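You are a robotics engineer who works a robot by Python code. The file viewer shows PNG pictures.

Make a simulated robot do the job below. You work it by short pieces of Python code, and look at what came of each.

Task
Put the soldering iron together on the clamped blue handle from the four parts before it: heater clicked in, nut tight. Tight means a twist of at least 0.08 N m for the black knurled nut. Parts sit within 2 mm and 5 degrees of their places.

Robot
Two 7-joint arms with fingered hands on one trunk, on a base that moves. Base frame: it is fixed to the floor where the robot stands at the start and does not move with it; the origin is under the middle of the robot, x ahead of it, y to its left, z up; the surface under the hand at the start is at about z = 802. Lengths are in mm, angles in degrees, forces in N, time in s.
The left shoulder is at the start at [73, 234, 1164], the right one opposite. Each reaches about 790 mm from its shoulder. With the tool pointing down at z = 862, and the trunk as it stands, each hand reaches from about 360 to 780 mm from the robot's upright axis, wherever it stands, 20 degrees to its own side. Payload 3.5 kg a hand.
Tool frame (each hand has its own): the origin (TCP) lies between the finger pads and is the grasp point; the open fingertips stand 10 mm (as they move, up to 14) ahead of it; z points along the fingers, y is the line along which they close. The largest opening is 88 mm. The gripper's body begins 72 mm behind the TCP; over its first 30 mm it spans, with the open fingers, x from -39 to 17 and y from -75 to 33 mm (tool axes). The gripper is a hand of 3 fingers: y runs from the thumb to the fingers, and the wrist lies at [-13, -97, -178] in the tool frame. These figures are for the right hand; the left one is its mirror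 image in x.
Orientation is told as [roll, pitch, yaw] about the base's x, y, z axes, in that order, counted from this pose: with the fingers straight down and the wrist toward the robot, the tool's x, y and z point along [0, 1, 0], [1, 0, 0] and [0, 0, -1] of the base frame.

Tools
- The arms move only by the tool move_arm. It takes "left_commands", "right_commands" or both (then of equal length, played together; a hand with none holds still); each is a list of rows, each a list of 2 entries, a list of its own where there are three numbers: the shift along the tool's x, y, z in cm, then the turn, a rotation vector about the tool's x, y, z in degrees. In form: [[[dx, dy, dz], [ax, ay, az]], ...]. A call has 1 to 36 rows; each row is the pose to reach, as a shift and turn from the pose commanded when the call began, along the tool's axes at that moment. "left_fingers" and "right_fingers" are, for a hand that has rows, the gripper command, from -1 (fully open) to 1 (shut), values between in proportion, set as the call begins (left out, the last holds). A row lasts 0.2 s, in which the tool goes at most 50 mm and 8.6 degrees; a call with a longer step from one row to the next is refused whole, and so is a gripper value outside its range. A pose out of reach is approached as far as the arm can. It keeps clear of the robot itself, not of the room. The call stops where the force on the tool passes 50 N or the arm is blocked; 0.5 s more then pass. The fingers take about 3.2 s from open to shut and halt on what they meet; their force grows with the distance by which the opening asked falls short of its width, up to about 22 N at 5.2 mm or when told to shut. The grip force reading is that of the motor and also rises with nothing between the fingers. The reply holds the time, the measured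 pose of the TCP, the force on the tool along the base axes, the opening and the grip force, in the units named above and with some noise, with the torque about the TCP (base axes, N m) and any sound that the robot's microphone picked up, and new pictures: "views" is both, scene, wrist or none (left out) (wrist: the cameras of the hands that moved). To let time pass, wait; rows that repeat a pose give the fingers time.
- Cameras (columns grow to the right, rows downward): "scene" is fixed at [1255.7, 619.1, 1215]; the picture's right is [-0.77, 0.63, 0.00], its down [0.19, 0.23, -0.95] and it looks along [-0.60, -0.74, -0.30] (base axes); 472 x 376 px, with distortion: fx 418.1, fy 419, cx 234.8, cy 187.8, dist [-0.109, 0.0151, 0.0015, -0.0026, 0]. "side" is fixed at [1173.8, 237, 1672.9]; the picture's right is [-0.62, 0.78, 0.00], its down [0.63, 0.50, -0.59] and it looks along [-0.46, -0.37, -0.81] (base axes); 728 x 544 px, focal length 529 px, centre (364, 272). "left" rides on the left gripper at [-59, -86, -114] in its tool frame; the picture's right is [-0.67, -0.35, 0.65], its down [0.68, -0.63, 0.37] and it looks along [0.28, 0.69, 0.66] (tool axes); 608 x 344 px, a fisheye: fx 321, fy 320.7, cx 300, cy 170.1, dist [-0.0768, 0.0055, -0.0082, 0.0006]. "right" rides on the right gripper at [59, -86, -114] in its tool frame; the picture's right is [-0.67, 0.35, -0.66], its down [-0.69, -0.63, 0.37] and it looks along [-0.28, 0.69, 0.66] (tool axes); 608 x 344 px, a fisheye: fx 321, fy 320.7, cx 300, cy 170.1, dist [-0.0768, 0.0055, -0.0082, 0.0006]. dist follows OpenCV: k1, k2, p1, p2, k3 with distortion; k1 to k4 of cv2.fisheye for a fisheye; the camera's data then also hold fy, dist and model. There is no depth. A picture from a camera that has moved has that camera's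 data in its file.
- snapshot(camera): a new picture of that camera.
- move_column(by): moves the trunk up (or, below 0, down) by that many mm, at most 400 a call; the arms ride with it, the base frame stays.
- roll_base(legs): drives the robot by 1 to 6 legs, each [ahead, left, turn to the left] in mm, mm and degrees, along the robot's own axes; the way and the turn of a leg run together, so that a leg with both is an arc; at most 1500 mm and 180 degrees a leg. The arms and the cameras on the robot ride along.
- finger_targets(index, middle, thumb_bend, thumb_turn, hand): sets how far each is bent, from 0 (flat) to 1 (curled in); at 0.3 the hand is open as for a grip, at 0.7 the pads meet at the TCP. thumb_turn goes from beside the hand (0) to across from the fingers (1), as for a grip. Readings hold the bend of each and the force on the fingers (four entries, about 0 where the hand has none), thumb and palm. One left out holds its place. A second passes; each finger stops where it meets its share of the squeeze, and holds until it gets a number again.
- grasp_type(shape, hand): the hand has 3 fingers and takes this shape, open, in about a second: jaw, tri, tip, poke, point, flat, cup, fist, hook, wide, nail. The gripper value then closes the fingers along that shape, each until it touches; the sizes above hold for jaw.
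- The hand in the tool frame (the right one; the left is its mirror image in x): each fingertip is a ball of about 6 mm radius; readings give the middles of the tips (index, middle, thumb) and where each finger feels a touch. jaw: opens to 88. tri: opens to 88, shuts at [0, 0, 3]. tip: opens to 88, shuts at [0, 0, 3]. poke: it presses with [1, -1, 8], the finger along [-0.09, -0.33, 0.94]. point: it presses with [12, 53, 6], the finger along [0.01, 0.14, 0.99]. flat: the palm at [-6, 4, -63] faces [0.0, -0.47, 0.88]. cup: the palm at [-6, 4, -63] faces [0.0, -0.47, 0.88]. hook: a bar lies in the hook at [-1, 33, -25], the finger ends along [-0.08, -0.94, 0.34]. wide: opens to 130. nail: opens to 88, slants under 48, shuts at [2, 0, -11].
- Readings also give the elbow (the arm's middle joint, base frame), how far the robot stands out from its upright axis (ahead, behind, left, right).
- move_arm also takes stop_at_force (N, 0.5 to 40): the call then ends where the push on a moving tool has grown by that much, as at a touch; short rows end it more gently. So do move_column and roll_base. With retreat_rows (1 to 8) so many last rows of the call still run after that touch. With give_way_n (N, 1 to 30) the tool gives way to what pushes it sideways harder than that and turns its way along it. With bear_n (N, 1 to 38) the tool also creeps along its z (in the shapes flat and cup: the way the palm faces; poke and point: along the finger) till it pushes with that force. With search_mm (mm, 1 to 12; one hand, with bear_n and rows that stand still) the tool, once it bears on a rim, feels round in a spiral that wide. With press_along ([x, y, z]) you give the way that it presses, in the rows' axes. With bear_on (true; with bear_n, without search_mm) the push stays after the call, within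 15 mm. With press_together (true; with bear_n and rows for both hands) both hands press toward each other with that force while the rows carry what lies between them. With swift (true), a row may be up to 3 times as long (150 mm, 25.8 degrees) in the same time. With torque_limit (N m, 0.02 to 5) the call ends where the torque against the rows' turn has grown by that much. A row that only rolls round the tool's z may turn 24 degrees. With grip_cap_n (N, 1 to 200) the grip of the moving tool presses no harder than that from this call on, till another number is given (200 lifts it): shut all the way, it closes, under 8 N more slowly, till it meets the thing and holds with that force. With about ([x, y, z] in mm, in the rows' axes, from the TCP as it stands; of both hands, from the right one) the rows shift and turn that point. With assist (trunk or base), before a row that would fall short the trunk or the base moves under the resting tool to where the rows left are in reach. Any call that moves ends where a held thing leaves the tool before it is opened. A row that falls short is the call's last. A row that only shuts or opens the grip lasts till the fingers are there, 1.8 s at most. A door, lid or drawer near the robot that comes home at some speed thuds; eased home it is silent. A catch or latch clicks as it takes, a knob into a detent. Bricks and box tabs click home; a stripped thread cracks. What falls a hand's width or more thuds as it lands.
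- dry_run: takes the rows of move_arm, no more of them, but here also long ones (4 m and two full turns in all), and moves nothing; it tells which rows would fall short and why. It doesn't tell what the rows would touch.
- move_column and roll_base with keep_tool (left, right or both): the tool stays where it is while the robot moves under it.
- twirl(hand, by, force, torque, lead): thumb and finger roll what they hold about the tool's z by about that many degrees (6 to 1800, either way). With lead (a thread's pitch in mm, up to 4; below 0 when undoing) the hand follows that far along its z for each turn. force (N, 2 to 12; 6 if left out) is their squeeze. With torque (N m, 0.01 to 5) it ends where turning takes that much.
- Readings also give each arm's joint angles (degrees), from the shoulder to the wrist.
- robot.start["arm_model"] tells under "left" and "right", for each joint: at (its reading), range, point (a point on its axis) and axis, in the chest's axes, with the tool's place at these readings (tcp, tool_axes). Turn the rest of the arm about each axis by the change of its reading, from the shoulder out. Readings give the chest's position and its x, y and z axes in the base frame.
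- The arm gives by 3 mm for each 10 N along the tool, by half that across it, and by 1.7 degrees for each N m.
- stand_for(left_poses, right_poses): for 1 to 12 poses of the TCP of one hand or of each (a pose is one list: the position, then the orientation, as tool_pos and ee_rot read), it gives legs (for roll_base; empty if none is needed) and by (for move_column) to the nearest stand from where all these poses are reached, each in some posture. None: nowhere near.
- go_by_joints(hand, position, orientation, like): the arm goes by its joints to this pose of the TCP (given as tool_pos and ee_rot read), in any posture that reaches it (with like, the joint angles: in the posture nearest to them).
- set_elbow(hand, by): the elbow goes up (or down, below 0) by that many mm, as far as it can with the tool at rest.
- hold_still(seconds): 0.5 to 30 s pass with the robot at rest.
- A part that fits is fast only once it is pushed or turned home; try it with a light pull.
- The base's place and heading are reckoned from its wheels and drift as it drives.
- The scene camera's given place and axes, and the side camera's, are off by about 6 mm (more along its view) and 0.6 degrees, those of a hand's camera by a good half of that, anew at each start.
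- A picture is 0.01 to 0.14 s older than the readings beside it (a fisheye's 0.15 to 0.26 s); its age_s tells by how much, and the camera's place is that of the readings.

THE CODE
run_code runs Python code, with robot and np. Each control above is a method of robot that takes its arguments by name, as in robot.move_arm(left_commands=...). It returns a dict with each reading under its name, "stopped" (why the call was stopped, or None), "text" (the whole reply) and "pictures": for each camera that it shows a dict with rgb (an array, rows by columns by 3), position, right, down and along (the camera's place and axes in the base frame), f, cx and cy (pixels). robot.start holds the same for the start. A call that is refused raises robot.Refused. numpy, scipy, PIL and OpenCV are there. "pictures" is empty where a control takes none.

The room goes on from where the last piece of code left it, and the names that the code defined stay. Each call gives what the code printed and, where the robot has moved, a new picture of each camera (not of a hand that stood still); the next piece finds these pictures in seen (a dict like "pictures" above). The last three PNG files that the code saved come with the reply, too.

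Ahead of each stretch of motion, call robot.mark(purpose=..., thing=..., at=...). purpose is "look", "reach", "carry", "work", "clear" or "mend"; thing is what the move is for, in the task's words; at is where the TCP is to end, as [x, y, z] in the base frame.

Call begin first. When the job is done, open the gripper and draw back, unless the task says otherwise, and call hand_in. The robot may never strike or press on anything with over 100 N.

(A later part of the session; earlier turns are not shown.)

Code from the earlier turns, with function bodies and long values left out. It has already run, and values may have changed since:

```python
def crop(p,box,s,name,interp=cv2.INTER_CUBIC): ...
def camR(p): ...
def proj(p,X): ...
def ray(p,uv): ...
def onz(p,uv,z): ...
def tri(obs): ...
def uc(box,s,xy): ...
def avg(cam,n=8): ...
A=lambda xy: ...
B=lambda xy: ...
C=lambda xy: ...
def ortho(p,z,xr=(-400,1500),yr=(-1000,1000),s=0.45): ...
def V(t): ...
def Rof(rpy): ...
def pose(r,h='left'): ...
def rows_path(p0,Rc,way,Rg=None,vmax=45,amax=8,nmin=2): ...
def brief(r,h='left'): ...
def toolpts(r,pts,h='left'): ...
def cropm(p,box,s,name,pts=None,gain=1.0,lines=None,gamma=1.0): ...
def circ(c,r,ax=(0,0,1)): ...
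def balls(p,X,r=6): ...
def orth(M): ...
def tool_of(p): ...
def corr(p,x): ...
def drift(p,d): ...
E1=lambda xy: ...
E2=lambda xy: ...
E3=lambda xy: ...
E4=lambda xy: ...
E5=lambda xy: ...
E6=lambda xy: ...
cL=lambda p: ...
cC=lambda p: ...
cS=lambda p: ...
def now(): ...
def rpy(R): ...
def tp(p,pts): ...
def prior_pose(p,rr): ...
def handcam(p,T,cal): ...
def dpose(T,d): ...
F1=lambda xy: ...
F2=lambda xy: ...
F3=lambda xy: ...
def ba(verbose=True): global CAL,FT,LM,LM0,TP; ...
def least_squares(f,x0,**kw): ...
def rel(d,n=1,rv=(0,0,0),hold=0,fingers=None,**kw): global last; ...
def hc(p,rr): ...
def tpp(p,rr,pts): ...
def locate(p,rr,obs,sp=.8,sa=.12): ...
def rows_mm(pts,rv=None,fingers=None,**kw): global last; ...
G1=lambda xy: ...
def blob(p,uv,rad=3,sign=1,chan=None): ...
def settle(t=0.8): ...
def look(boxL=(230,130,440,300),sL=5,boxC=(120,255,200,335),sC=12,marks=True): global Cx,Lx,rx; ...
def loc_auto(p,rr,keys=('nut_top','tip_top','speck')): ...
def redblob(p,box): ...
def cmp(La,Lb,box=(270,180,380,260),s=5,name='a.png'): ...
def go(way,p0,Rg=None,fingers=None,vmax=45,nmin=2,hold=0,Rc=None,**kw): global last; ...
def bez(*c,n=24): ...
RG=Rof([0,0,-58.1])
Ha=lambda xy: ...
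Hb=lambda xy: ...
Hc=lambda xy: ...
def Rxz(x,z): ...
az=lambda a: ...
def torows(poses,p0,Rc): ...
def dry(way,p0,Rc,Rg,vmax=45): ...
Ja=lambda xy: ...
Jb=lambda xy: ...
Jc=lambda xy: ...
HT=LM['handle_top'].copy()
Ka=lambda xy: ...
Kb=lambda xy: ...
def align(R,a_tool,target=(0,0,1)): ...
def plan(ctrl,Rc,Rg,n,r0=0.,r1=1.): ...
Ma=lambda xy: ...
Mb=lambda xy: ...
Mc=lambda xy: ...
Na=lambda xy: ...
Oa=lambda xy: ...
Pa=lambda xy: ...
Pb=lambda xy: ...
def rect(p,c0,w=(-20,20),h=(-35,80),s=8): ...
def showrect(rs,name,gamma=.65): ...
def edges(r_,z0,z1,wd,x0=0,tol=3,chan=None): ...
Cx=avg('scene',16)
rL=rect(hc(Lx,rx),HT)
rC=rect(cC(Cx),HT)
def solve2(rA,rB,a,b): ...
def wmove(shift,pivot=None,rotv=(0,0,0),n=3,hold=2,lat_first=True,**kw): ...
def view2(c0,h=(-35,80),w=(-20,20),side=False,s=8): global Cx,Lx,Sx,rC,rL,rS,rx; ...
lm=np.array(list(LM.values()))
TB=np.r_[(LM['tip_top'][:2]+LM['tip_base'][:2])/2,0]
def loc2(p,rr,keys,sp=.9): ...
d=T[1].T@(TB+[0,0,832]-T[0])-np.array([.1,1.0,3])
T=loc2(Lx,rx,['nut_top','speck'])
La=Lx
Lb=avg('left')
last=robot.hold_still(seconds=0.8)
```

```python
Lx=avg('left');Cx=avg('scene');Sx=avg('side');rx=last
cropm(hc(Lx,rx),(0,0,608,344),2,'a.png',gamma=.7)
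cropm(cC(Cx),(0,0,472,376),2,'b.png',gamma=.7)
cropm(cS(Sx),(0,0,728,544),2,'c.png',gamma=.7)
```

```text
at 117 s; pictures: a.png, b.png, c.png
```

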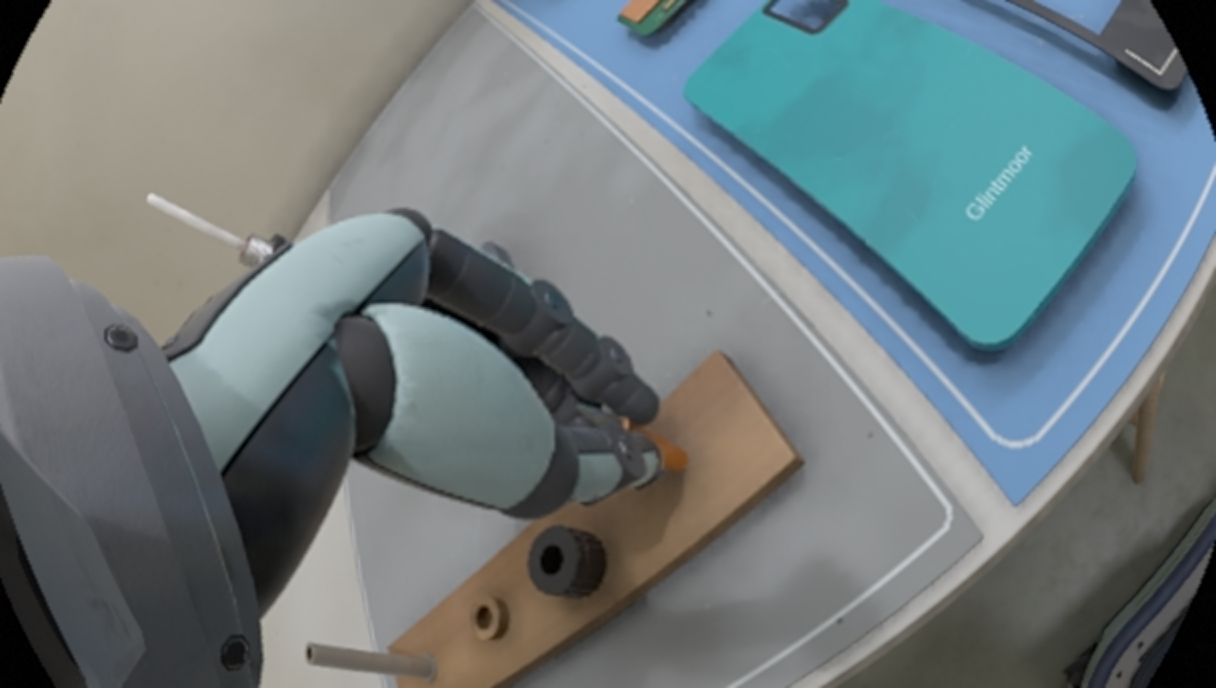

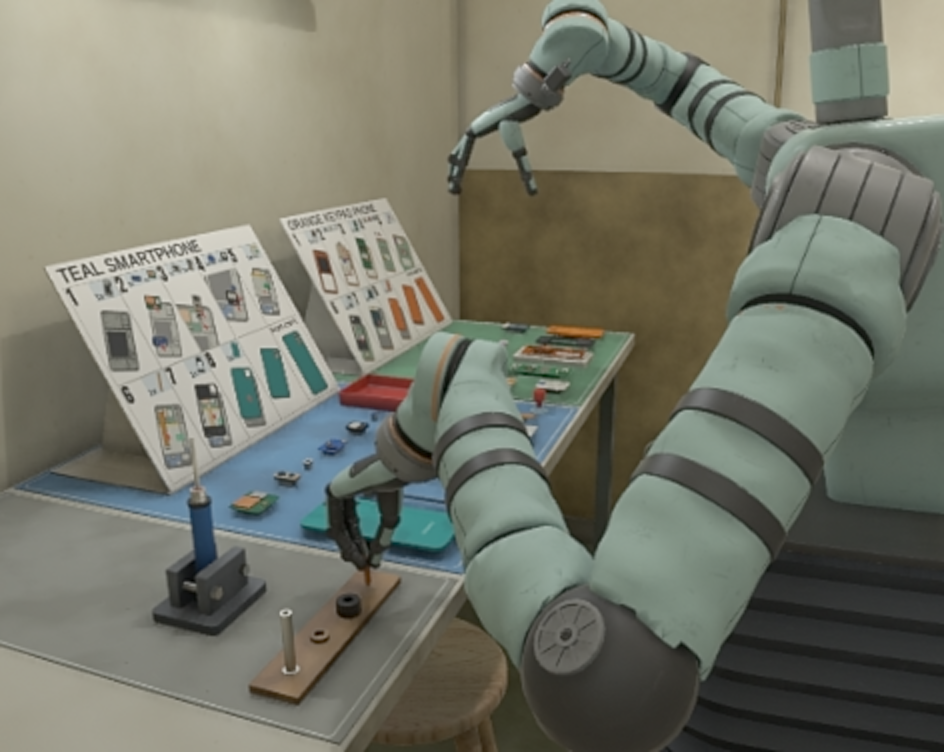

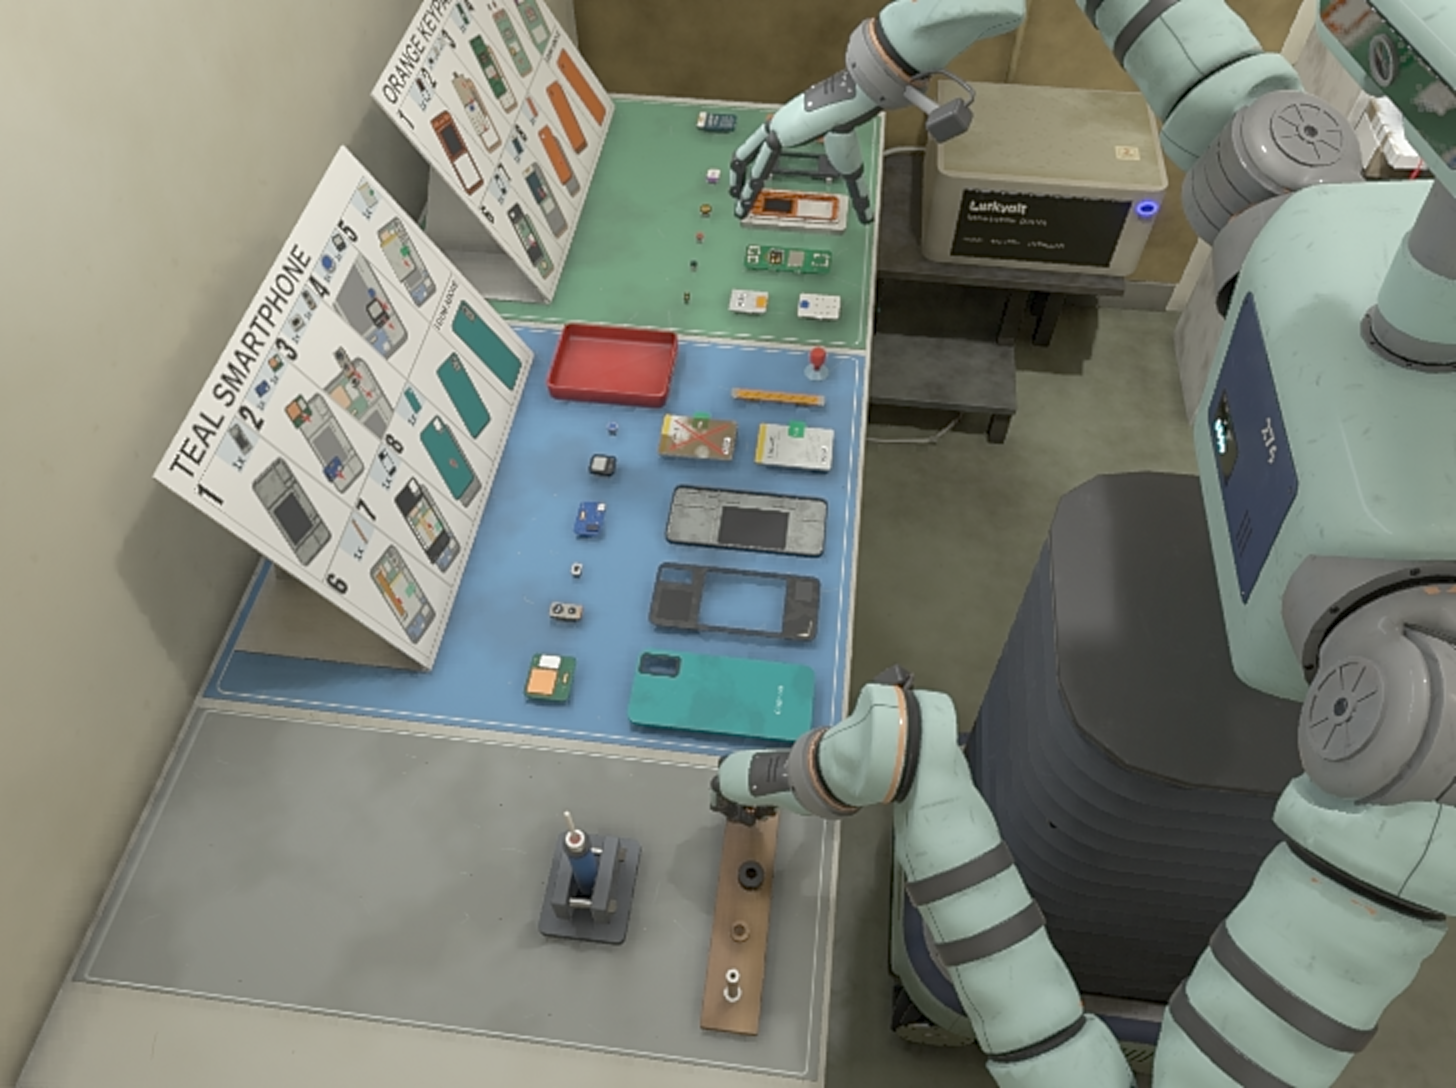

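```python
a_t=np.array([0.7,-2.6,22.6]);a_t/=np.linalg.norm(a_t);b_t=np.array([-0.2,0.6,25.6])
Rg=align(RG,a_t);print(rpy(Rg),Rg@a_t)
p0,Rc=pose(last)
goal=np.array([HT[0],HT[1],964+8])-Rg@b_t;print(goal,HT)
ps=plan([p0,p0+[0,0,110],goal+[-60,35,25],goal],Rc,Rg,14,.1,.9)
rows=torows(ps,p0,Rc);rows+=[rows[-1]]*3
for p,R in ps: print(np.round(p+R@b_t,1))
print(robot.dry_run(left_commands=rows)['text'])
```

```text
[178.23   6.56  91.66] [ 0. -0.  1.]
[1018.17  -25.28  946.65] [1017.07  -21.8   916.42]
[891.8  49.4 820.9]
[891.6  51.3 832. ]
[891.7  55.3 847.4]
[893.4  59.1 866.8]
[897.7  61.1 889.6]
[906.   59.6 913.8]
[918.7  53.7 936.8]
[935.   43.4 955.5]
[953.1  30.  968.4]
[971.1  15.4 975.5]
[987.6   1.3 977.7]
[1001.3  -10.7  976.8]
[1011.3  -18.4  974.3]
[1017.1  -21.8  972. ]
left hand would fall short: row 7, 8, 9, 10, 11, 12, 13, 14, 15, 16, 17 (row 7: joint 5 at its end (1 is at the shoulder); short by 13.0 mm and 12.0 degrees; the last pose is in reach with the trunk moved by -200.0 mm; with assist the robot looks for a place from which the rows are in reach)
left fingertips at the last pose, as now bent (base frame): [[1012.0, -19.0, 950.0], [1026.0, -23.0, 950.0], [1020.0, -32.0, 950.0]]
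at 117 s; pictures: scene, side
```

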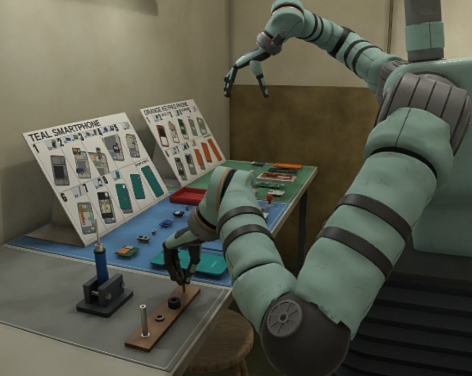

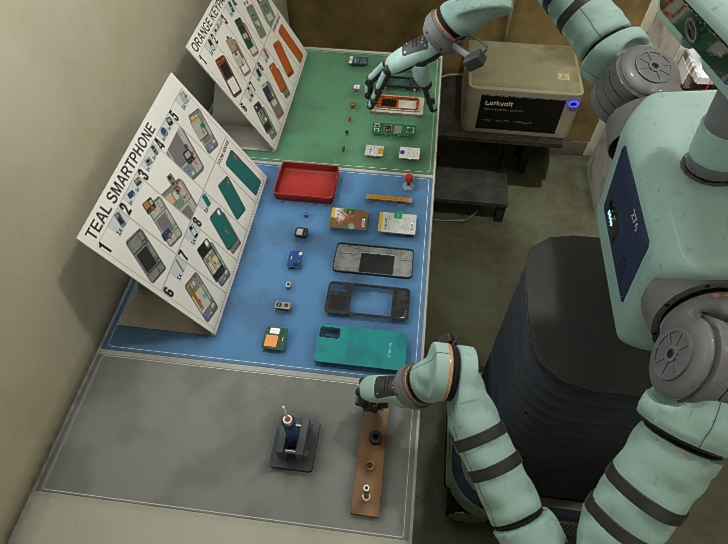

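```python
Rg=align(RG,-a_t);print(rpy(Rg),Rg@a_t)
goal=np.array([HT[0],HT[1],964+8])-Rg@b_t;print(goal,HT)
ps=plan([p0,p0+[0,0,110],goal+[-60,35,15],goal],Rc,Rg,14,.1,.9)
rows=torows(ps,p0,Rc);rows+=[rows[-1]]*3
for p,R in ps: print(np.round(p+R@b_t,1))
print(robot.dry_run(left_commands=rows)['text'])
```

```text
[ -1.77  -6.56 -58.  ] [-0.  0. -1.]
[1016.05  -18.29  997.35] [1017.07  -21.8   916.42]
[891.8  49.4 821.5]
[892.4  49.  833.7]
[894.2  47.9 849.5]
[897.6  45.9 868. ]
[903.3  42.7 888.2]
[911.8  37.9 908.8]
[923.2  31.6 928.3]
[937.2  23.8 945.5]
[953.3  14.8 959.1]
[970.    5.3 968.2]
[986.1  -3.8 973. ]
[999.9 -11.8 974.2]
[1010.5  -18.   973.3]
[1017.1  -21.8  972. ]
every row is in reach
left fingertips at the last pose, as now bent (base frame): [[1015.0, -29.0, 995.0], [1025.0, -18.0, 995.0], [1014.0, -14.0, 995.0]]
at 117 s; pictures: scene, side
```

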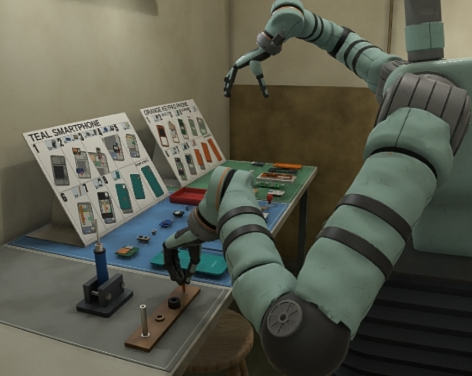

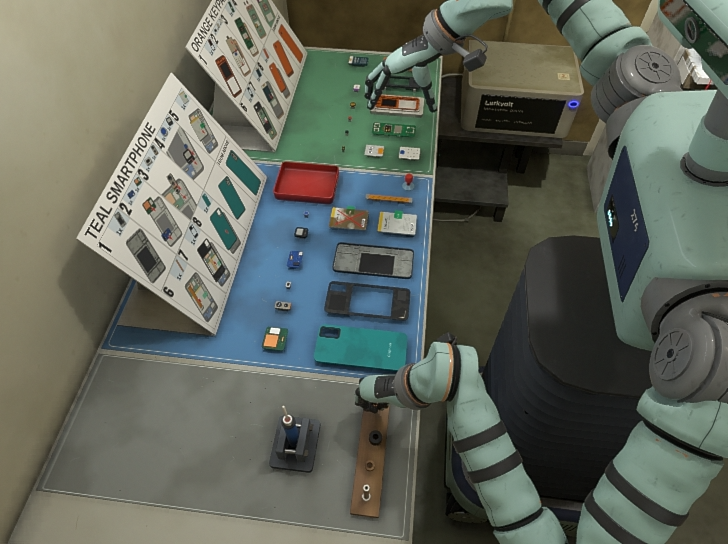

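```python
robot.mark(purpose="carry",thing="copper tip",at=goal.round(1).tolist())
last=robot.move_arm(left_commands=rows);brief(last);print(last['left_elbow'],last['left_joint angles'])
view2(HT,h=(-15,105),w=(-22,22),side=True,s=8)
cropm(hc(Lx,rx),(230,130,440,300),5,'b.png',gamma=.7)
```

```text
t 120.8 stopped None | tool_pos=[1017.3, -18.2, 996.8] ee_rot=[-1.8, -6.8, -57.5] ft_force=[0.3, -0.1, 0.2] torque=[0.02, 0.01, 0.02] width=0.0 gripper_force=1.5 bend=[0.68, 0.71, 0.7, 1.0] finger forces=[1.8, 0.9, 0.0, 0.0, 1.4, 0.0] fingertips=[[-7.1, 6.5, 3.6], [6.7, 3.4, 2.8], [0.0, -5.2, 1.9]]
   > left_mean force: [0.19, -0.39, 0.16]
   > left_touch: [[-3.8, 5.3, 2.9], [1.7, 2.8, 2.7], [-0.7, 0.0, 2.5]]
   > left joints allow a turn about the tool's z of: [130.0, -60.0]
[998.5, 337.9, 1019.7] [42.9, 52.2, -12.5, 113.9, 75.4, -107.3, 73.0]
at 121 s; pictures: scene, left, side, a.png, b.png
```

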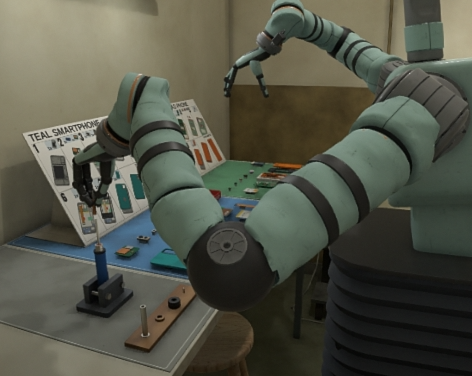

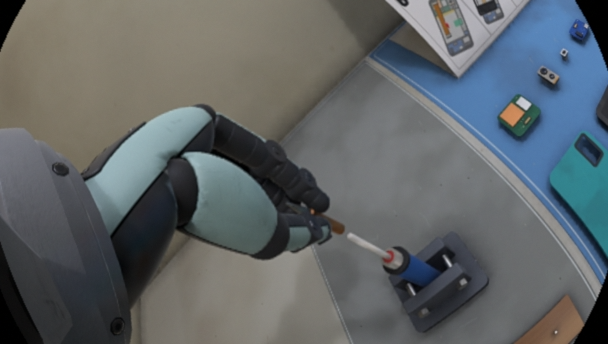

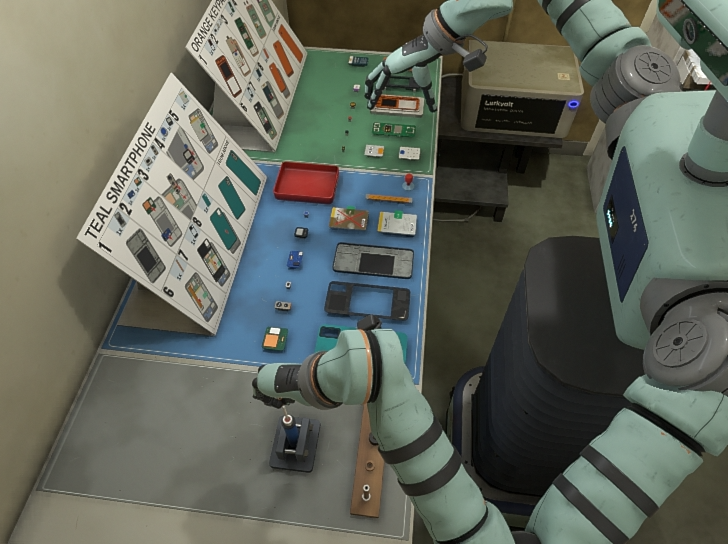

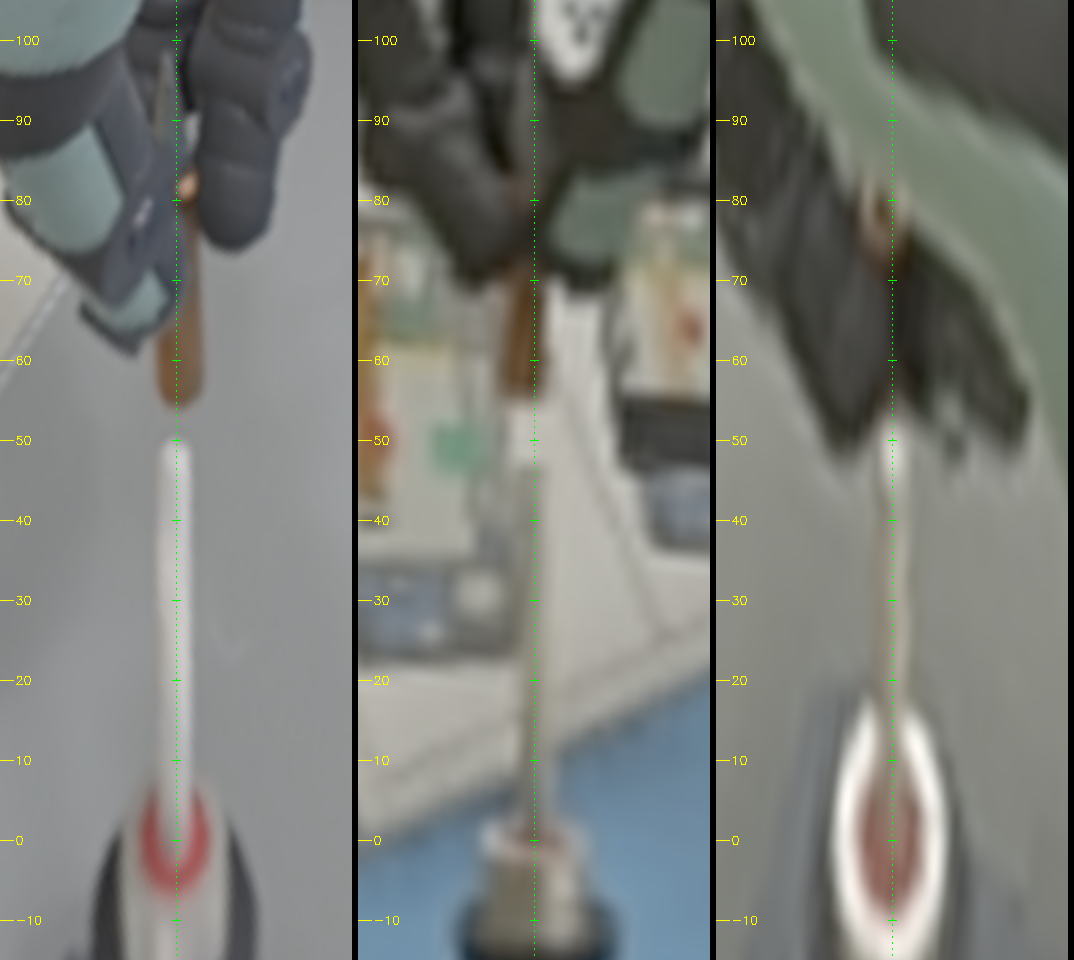

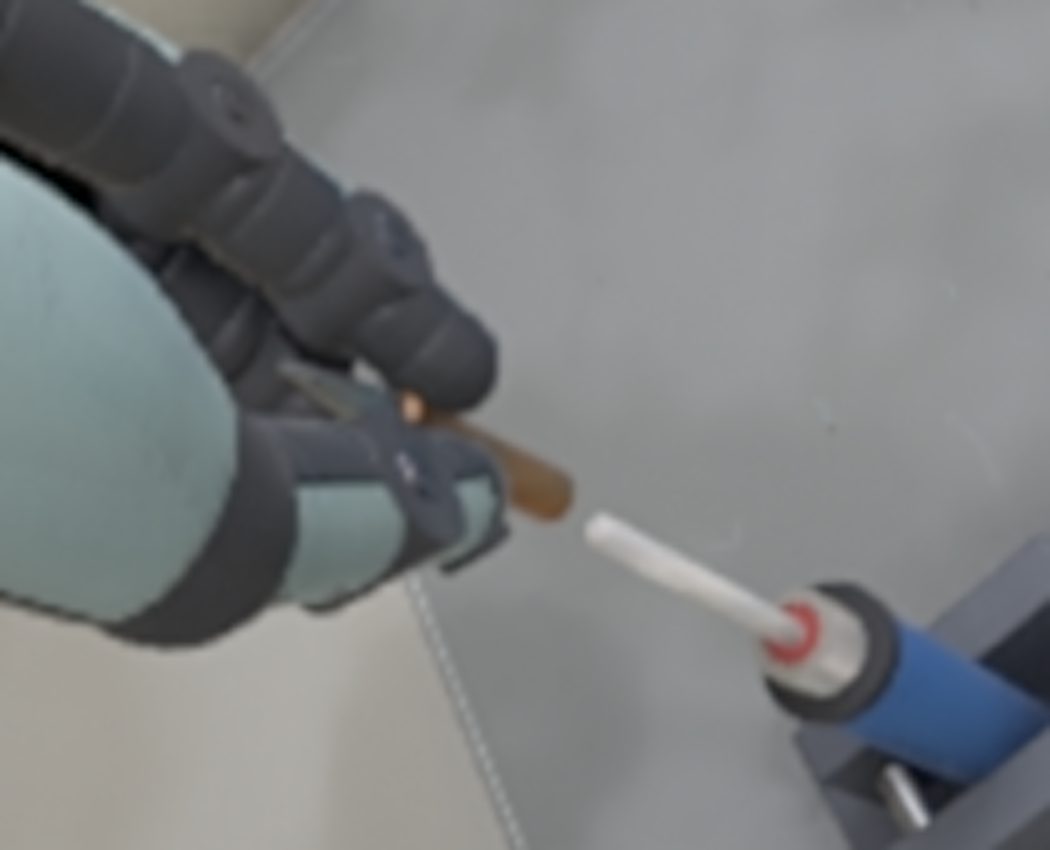

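```python
def meas():
    for z in [(8,14),(20,26),(32,38),(42,47)]:
        print('rod',z,'L',edges(rL,*z,3.8,0,1.6),'C',edges(rC,*z,4,0,1.8))
    for z in [(57,60),(60,63),(64,68)]:
        print('tip',z,'L',edges(rL,*z,6,.4,2.5),edges(rL,*z,6,.4,2.5,chan=(1,0,-1)),'C',edges(rC,*z,6,-1,2.5))
meas()
rL2=rect(hc(Lx,rx),HT,(-12,12),(35,105),14);rC2=rect(cC(Cx),HT,(-12,12),(35,105),14);showrect([rL2,rC2],'a.png',gamma=.6)
c=cC(Cx);print(proj(c,HT+[0,0,47]),proj(c,HT+[0,0,56]))
np.set_printoptions(linewidth=200)
print(np.arange(88,104));
for v in range(204,232): print(v,np.round(Cx['rgb'][v,88:104].mean(1)).astype(int))
```

```text
rod (8, 14) L (0.06, 3.43) C (-0.79, 2.4)
rod (20, 26) L (0.33, 2.84) C (0.39, 1.35)
rod (32, 38) L (-0.27, 4.0) C (0.36, 1.44)
rod (42, 47) L (-0.09, 3.63) C (-1.24, 4.83)
tip (57, 60) L (0.47, 5.89) (0.37, 5.78) C (-1.71, 6.7)
tip (60, 63) L (0.42, 5.85) (0.32, 5.82) C (-1.24, 5.72)
tip (64, 68) L (0.41, 5.45) (1.44, 3.52) C (-0.79, 4.8)
[ 95.55 218.52] [ 95.03 213.51]
[ 88  89  90  91  92  93  94  95  96  97  98  99 100 101 102 103]
204 [ 18  20  22  18  15  19  20  16  20  27  35  34  29  74 110 106]
205 [ 27  16  16  15  18  31  28  24  34  16  19  21  32  85 131 123]
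206 [ 38  21  17  37  41  36  30  58 108  45  40  50  64  83 137 133]
207 [ 73  52  52  86  73  40  27  51 151 114 117 127  77  95 134 135]
208 [ 94  90  93  86  77  40  30  52 162 162 161 159  77 109 125 136]
209 [ 95  91  96  87  71  39  34  48 149 161 159 159  78 100  99 134]
210 [ 91  90  97  90  69  40  38  45 132 160 158 158  90  78  78 132]
211 [101  89  91  90  71  41  42  36  98 158 158 158 118  66  93 132]
212 [125 105 112 118  70  40  43  38  98 148 157 159 151  65 113 125]
213 [134 113 111 123  78  46  44  41 100 136 150 158 161  62  53  52]
214 [133 118 104 119  90  70  77  81 123 144 138 155 161  78  28  26]
215 [132 124 100 116 102 108 141 146 157 154 137 146 159 107  37  27]
216 [129 127 101 106 105 103 156 158 156 154 143 136 156 145  48  27]
217 [103  99  92  98 101  97 150 157 155 154 152 139 148 160  59  38]
218 [100  94  91  98 100 102 145 157 151 154 154 144 136 154 104  59]
219 [107  97  94  93  92 100 120 108 116 146 154 152 138 147 158 136]
220 [121 115 114  94 100  97 106 100 114 146 153 153 146 131 152 149]
221 [131 131 128 100 111 101 104  96 107 146 153 152 152 139 136 153]
222 [131 132 130  98 101 102 105  94  99 142 153 152 153 150 130 144]
223 [131 131 132 111  92  92  97  89  96 136 152 152 152 153 148 135]
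224 [130 132 134 129  83  81  84  94  96 129 153 152 151 152 151 135]
225 [129 126 124 119  85  80  76  90  93 123 151 152 151 150 151 144]
226 [101  96  87  85  81  81  73  83  91 120 149 151 150 150 149 147]
227 [ 80  81  75 101 114 116  91  78  88 116 146 151 150 149 148 146]
228 [ 86  85  80 112 129 128 100  76  87 114 146 149 148 146 144 143]
229 [ 87  86  79  96 109 102  83  70  86 111 142 149 147 145 143 142]
230 [ 91  95  81  73  74  76  73  66  85 109 135 145 144 142 140 138]
231 [101 118  88  69  66  64  62  63  86 106 131 144 143 140 138 128]
at 121 s; pictures: a.png
```

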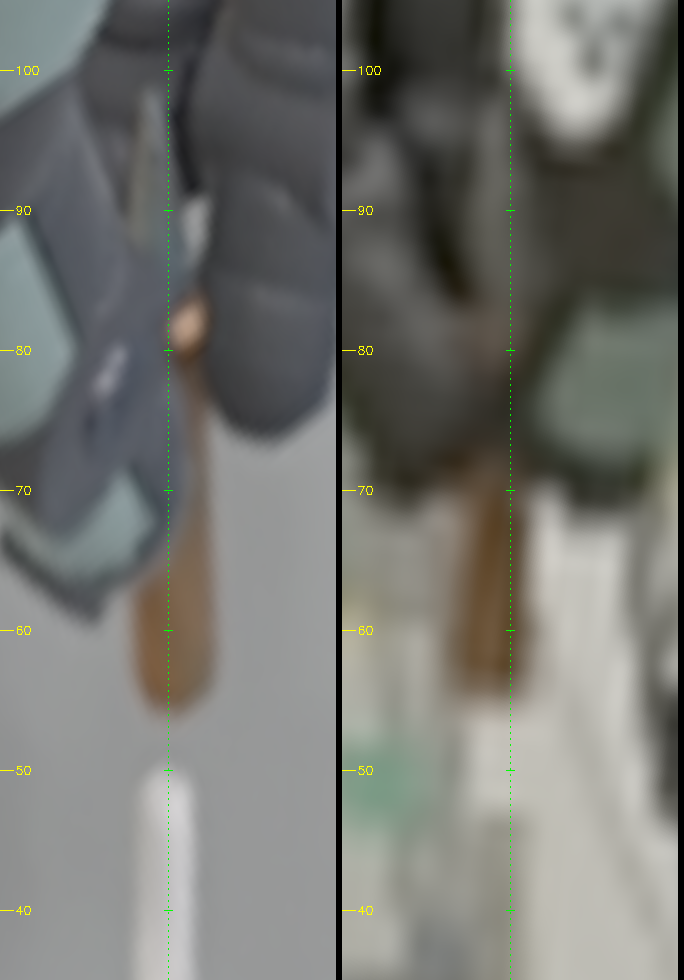

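```python
off=solve2(rL,rC,0.6,-1.15);sl=solve2(rL,rC,-0.04,0.022);print(off,sl,rL['rt'],rC['rt'])
p,R=pose(last);piv=p+R@b_t
robot.mark(purpose="carry",thing="copper tip",at=(p-off+[0,0,-5]).round(1).tolist())
wmove(-off+[0,0,-5],piv,np.cross(sl+[0,0,1],[0,0,1]),n=3,hold=2)
view2(HT,h=(30,100),w=(-12,12),s=14)
def meas(zs=[(52,55),(55,58),(58,62)]):
    for z in [(32,38),(40,45)]:
        print('rod',z,'L',edges(rL,*z,3.8,0,1.6))
    for z in zs:
        print('tip',z,'L',edges(rL,*z,6,0,2.5),edges(rL,*z,6,0,2.5,chan=(1,0,-1)),'C',edges(rC,*z,6,-.4,2.5))
meas()
print('   ',np.arange(88,104));
for v in range(207,223): print(v,np.round(Cx['rgb'][v,88:104].mean(1)).astype(int))
```

```text
[ 0.81 -1.19  0.  ] [-0.01  0.05  0.  ] [-0.52 -0.85  0.  ] [-0.95  0.32  0.  ]
t 122.3 stopped None | tool_pos=[1017.4, -18.2, 993.8] ee_rot=[-0.5, -4.1, -57.6] ft_force=[-0.1, -0.4, -0.5] torque=[0.01, 0.02, -0.01] width=0.0 gripper_force=1.7 bend=[0.68, 0.71, 0.7, 1.0] finger forces=[1.8, 0.9, 0.0, 0.0, 1.4, 0.0] fingertips=[[-7.1, 6.5, 3.6], [6.7, 3.4, 2.8], [0.0, -5.2, 1.9]]
   > left_mean force: [-0.06, -0.13, -0.05]
   > left_touch: [[-4.1, 5.3, 2.6], [1.9, 3.2, 3.0], [-0.9, 0.6, 3.2]]
   > left joints allow a turn about the tool's z of: [130.0, -60.0]
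rod (32, 38) L (0.43, 3.74)
rod (40, 45) L (0.47, 3.69)
tip (52, 55) L (0.08, 5.88) (0.06, 5.77) C (-1.1, 6.56)
tip (55, 58) L (0.12, 5.98) (0.07, 5.85) C (-1.31, 7.6)
tip (58, 62) L (0.25, 5.73) (0.99, 4.05) C (-0.7, 6.25)
    [ 88  89  90  91  92  93  94  95  96  97  98  99 100 101 102 103]
207 [ 24  20  22  20  17  17  22  18  21  16  16  15  18  65 135 136]
208 [ 37  19  17  17  27  27  31  30  62  28  20  26  32  92 123 137]
209 [ 63  34  25  29  62  37  34  44 112  89  74  87  60 100 100 135]
210 [ 86  73  67  75 105  44  36  44 113 154 149 153  91  80  79 132]
211 [102  91  91  92  94  39  39  39  84 162 161 160 119  66  93 132]
212 [124 106 112 118  78  44  44  40  59 150 158 160 151  66 114 125]
213 [133 113 112 122  83  57  48  45  53 135 152 159 160  63  53  52]
214 [133 118 104 120  92  62  49  48  54 135 140 155 161  78  28  27]
215 [133 124 100 118 101  63  49  50  54 136 140 146 159 107  37  27]
216 [129 127 102 107 108  64  48  47  52 125 144 137 156 145  48  27]
217 [103  99  93  99 104  69  63  59  82 143 154 139 149 159  58  38]
218 [100  95  91  98 102 104 141 121 129 156 155 144 136 155 104  59]
219 [107  98  94  92  93 102 122 104 116 148 154 152 138 146 158 137]
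220 [121 115 114  94 100  97 106 100 109 145 153 154 146 132 152 149]
221 [131 131 129 100 111 101 104  96 102 143 153 152 152 139 136 154]
222 [132 132 130  98 101 102 105  92  98 140 153 152 153 149 129 145]
at 122 s; pictures: scene, left, side, a.png
```

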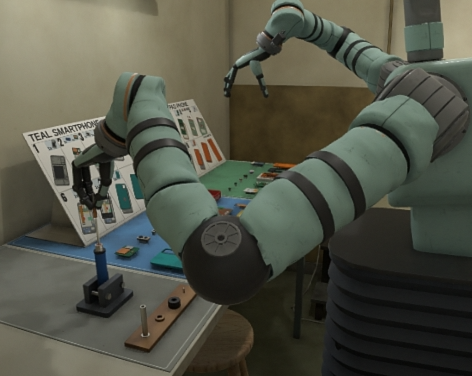

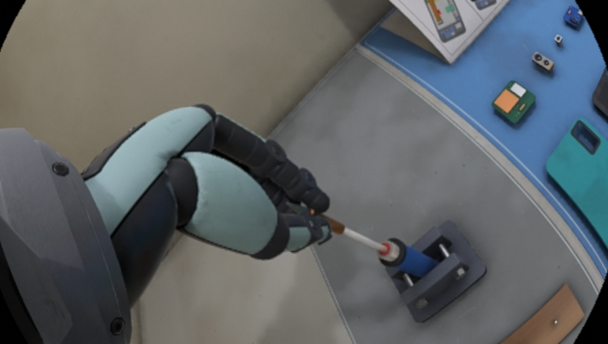

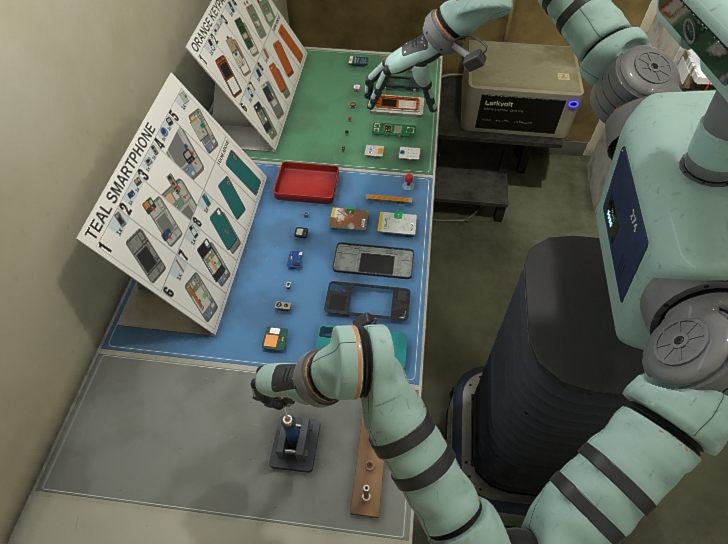

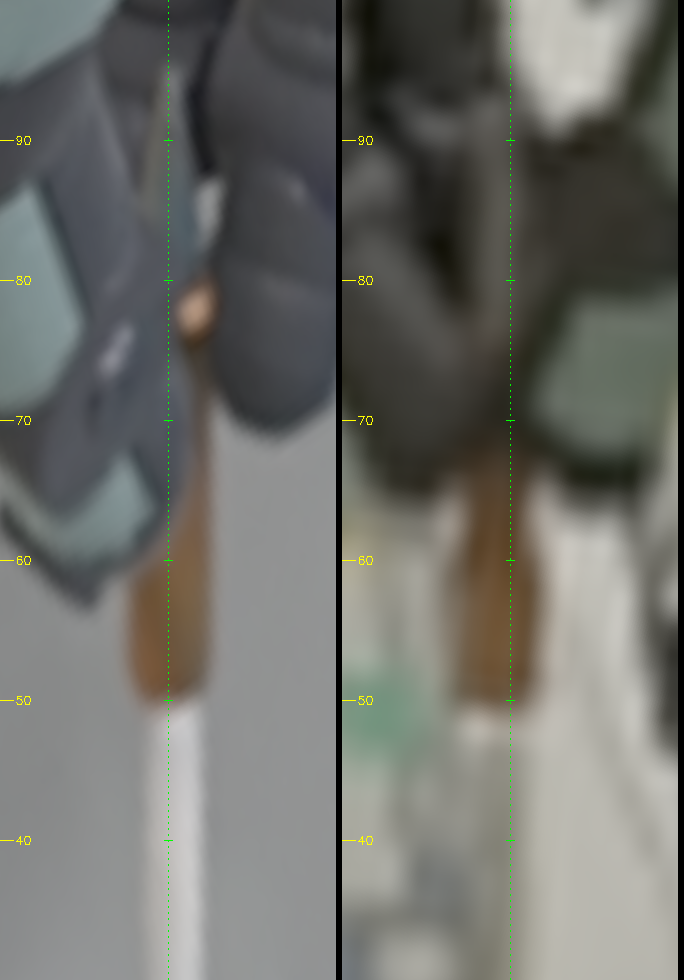

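```python
off=solve2(rL,rC,-0.4,-0.3);print(off)
wmove(-off+[0,0,-1.2],n=2,hold=2)
view2(HT,h=(30,100),w=(-12,12),s=14)
meas([(51,54),(54,57)])
print('   ',np.arange(88,104));
for v in range(209,224): print(v,np.round(Cx['rgb'][v,88:104].mean(1)).astype(int))
```

```text
[0.4  0.24 0.  ]
t 123.2 stopped None | tool_pos=[1016.5, -18.5, 990.7] ee_rot=[-0.5, -4.1, -57.6] ft_force=[0.2, 0.0, -0.7] torque=[0.02, -0.03, 0.02] width=0.0 gripper_force=1.4 bend=[0.68, 0.71, 0.7, 1.0] finger forces=[1.8, 0.8, 0.0, 0.0, 1.3, 0.1] fingertips=[[-7.1, 6.5, 3.6], [6.7, 3.4, 2.8], [0.0, -5.2, 1.9]]
   > left_mean force: [0.0, 0.14, -0.32]
   > left_touch: [[-4.4, 5.2, 3.0], [2.7, 2.1, 2.5], [-1.0, -0.6, 2.7]]
   > left joints allow a turn about the tool's z of: [130.0, -60.0]
rod (32, 38) L (0.26, 3.65)
rod (40, 45) L (0.26, 3.72)
tip (51, 54) L (0.32, 5.93) (0.19, 5.95) C (-0.12, 6.91)
tip (54, 57) L (-0.6, 7.69) (0.45, 5.34) C (0.43, 5.87)
    [ 88  89  90  91  92  93  94  95  96  97  98  99 100 101 102 103]
209 [ 68  29  20  18  27  36  37  30  27  74  32  30  31  59  97 137]
210 [ 85  52  32  32  64  68  41  32  41 130 100 103  88  80  81 134]
211 [103  92  87  86 105 101  45  34  45 143 158 158 121  67  94 133]
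212 [124 106 112 115  87 106  47  38  40 120 159 160 151  65 114 126]
213 [133 112 111 119  87  99  45  43  37  93 151 158 160  63  53  52]
214 [133 117 104 117  97  96  46  46  41  90 151 157 160  78  28  26]
215 [132 124 100 116 104  92  57  50  46  89 149 148 159 107  37  27]
216 [129 126 101 106 108  85  67  51  44  68 148 138 156 145  47  27]
217 [102  99  92  99 104  81  69  50  46  67 146 140 148 159  58  38]
218 [100  95  91  97 100  90  95  70  82 131 157 145 136 155 104  59]
219 [107  97  94  92  93 102 120 102 110 148 156 152 138 146 158 136]
220 [121 115 114  93 100  98 107  98 102 144 154 153 147 132 152 149]
221 [131 131 129 100 111 101 104  94  97 140 153 152 152 139 136 154]
222 [131 132 130  98 101 102 105  91  93 136 153 152 153 150 130 144]
223 [131 131 132 111  92  92  97  88  94 134 153 151 152 153 148 135]
at 123 s; pictures: scene, side, a.png
```

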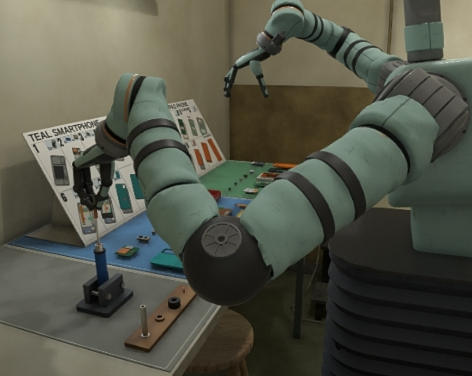

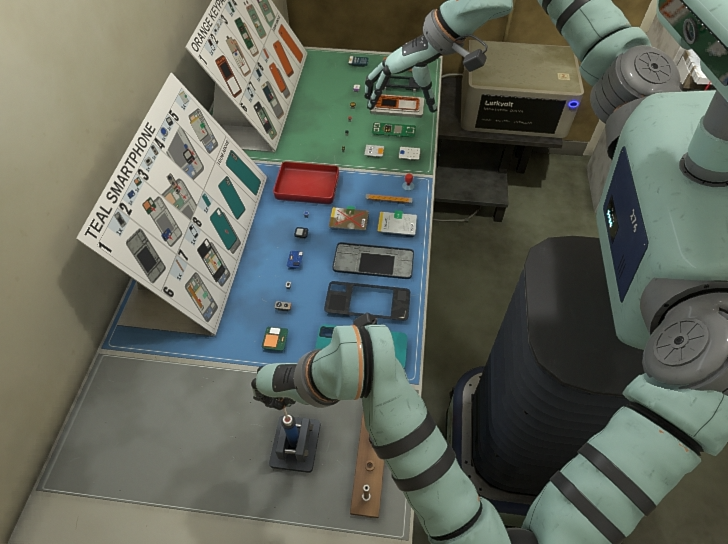

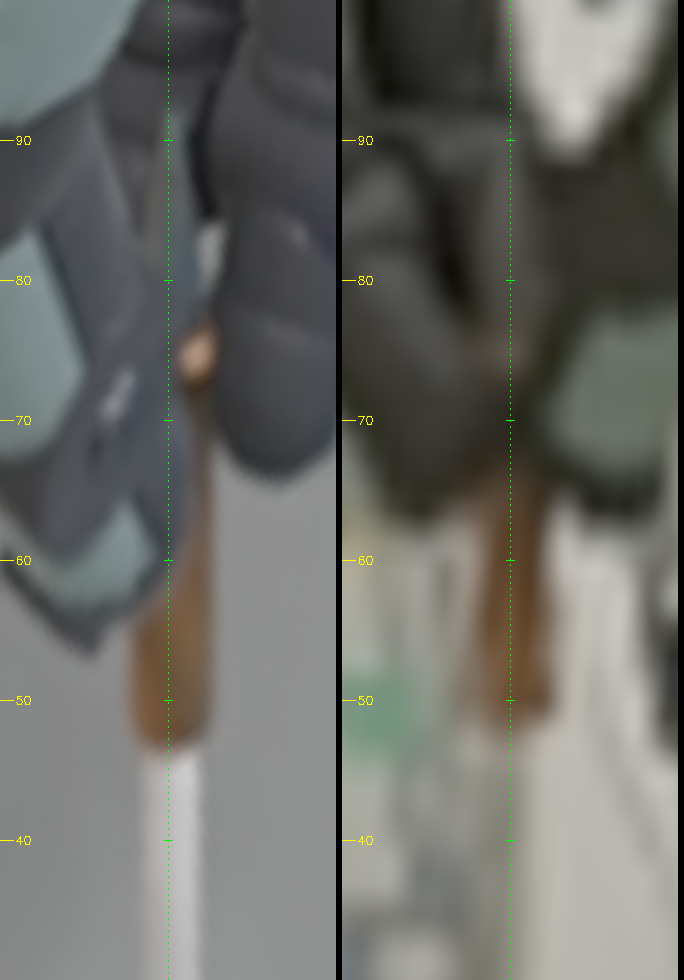

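```python
off=solve2(rL,rC,0,0.15)
p,R=pose(last)
robot.mark(purpose="carry",thing="copper tip",at=(p+[0,0,-24]).round(1).tolist())
wmove(-off+[0,0,-6],n=5,hold=2,stop_at_force=1.5)
view2(HT,h=(25,95),w=(-12,12),s=14)
meas([(45,48),(48,51)])
```

```text
t 124.8 stopped None | tool_pos=[1017.6, -19.0, 987.4] ee_rot=[-0.5, -4.1, -57.6] ft_force=[0.6, -0.6, -0.8] torque=[0.01, -0.02, 0.03] width=0.0 gripper_force=2.0 bend=[0.68, 0.71, 0.7, 1.0] finger forces=[1.8, 0.9, 0.0, 0.0, 1.3, 0.1] fingertips=[[-7.1, 6.5, 3.6], [6.7, 3.4, 2.8], [0.0, -5.2, 1.9]]
   > left_mean force: [-0.3, -0.04, -0.2]
   > left_touch: [[-4.6, 5.4, 3.5], [1.0, 3.3, 3.8], [-0.2, 0.3, 3.4]]
   > left joints allow a turn about the tool's z of: [130.0, -60.0]
rod (32, 38) L (0.18, 3.84)
rod (40, 45) L (0.1, 3.81)
tip (45, 48) L (0.35, 5.76) (0.42, 5.84) C (-0.27, 6.47)
tip (48, 51) L (0.4, 6.0) (0.42, 5.84) C (-0.72, 6.78)
at 125 s; pictures: scene, left, side, a.png
```

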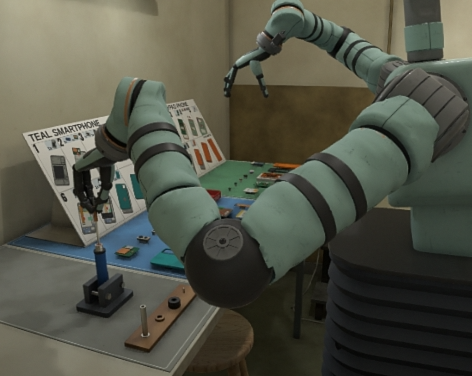

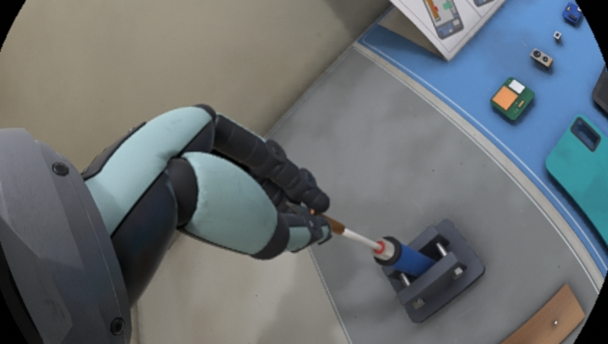

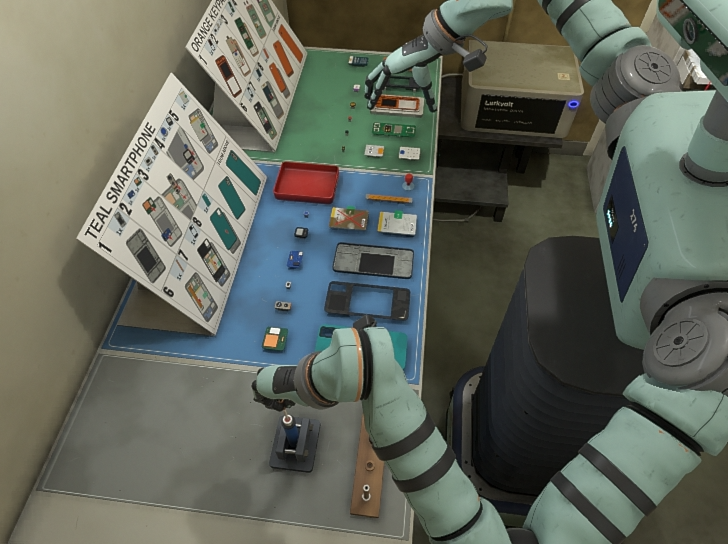

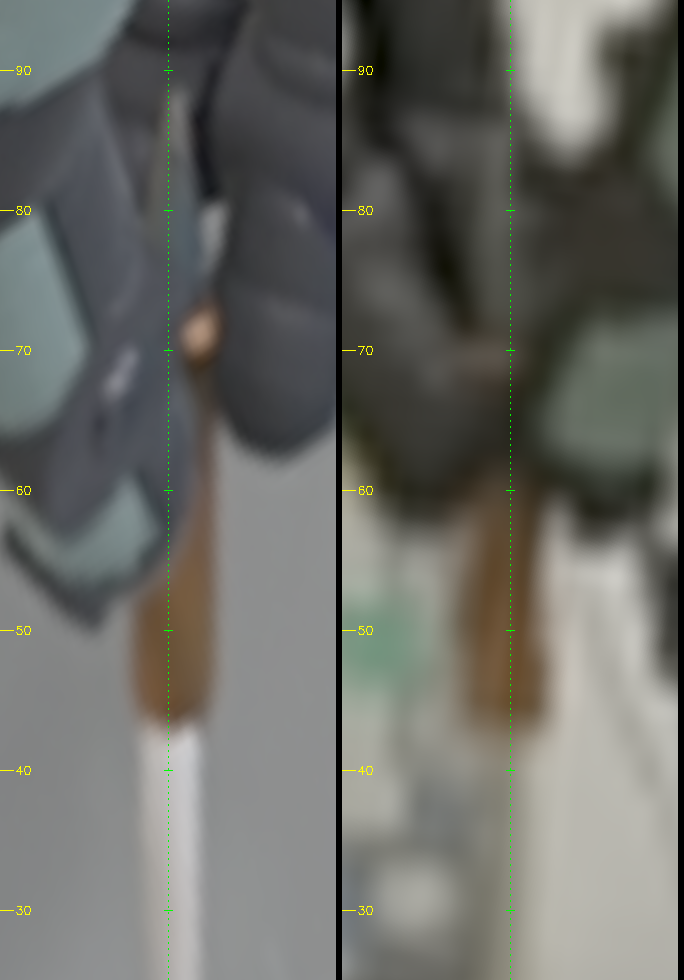

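```python
off=solve2(rL,rC,0.25,-0.1)
wmove(-off+[0,0,-21],n=7,hold=2,stop_at_force=1.5)
view2(HT,h=(5,85),w=(-15,15),s=12)
```

```text
t 127.0 stopped stopped in row 9 (left hand): the force on the tool changed by as much as was asked; the commanded pose now lies on the row's line, as far along as the tool got | tool_pos=[1016.7, -18.8, 965.8] ee_rot=[-0.5, -4.1, -57.6] ft_force=[-0.4, 0.7, 0.0] torque=[0.02, 0.01, 0.0] width=0.0 gripper_force=1.9 bend=[0.68, 0.71, 0.7, 1.0] finger forces=[1.7, 1.1, 0.0, 0.1, 1.5, 0.1] fingertips=[[-7.1, 6.5, 3.6], [6.7, 3.4, 2.8], [0.0, -5.2, 1.9]]
   > left_mean force: [0.63, 0.78, 2.1]
   > left_touch: [[-3.4, 5.0, 2.4], [1.5, 4.6, 2.4], [0.3, 0.5, 3.0]]
   > left joints allow a turn about the tool's z of: [140.0, -50.0]
   > stopped in row 9 (left hand): the force on the tool changed by as much as was asked; the commanded pose now lies on the row's line, as far along as the tool got
at 127 s; pictures: scene, left, side, a.png
```

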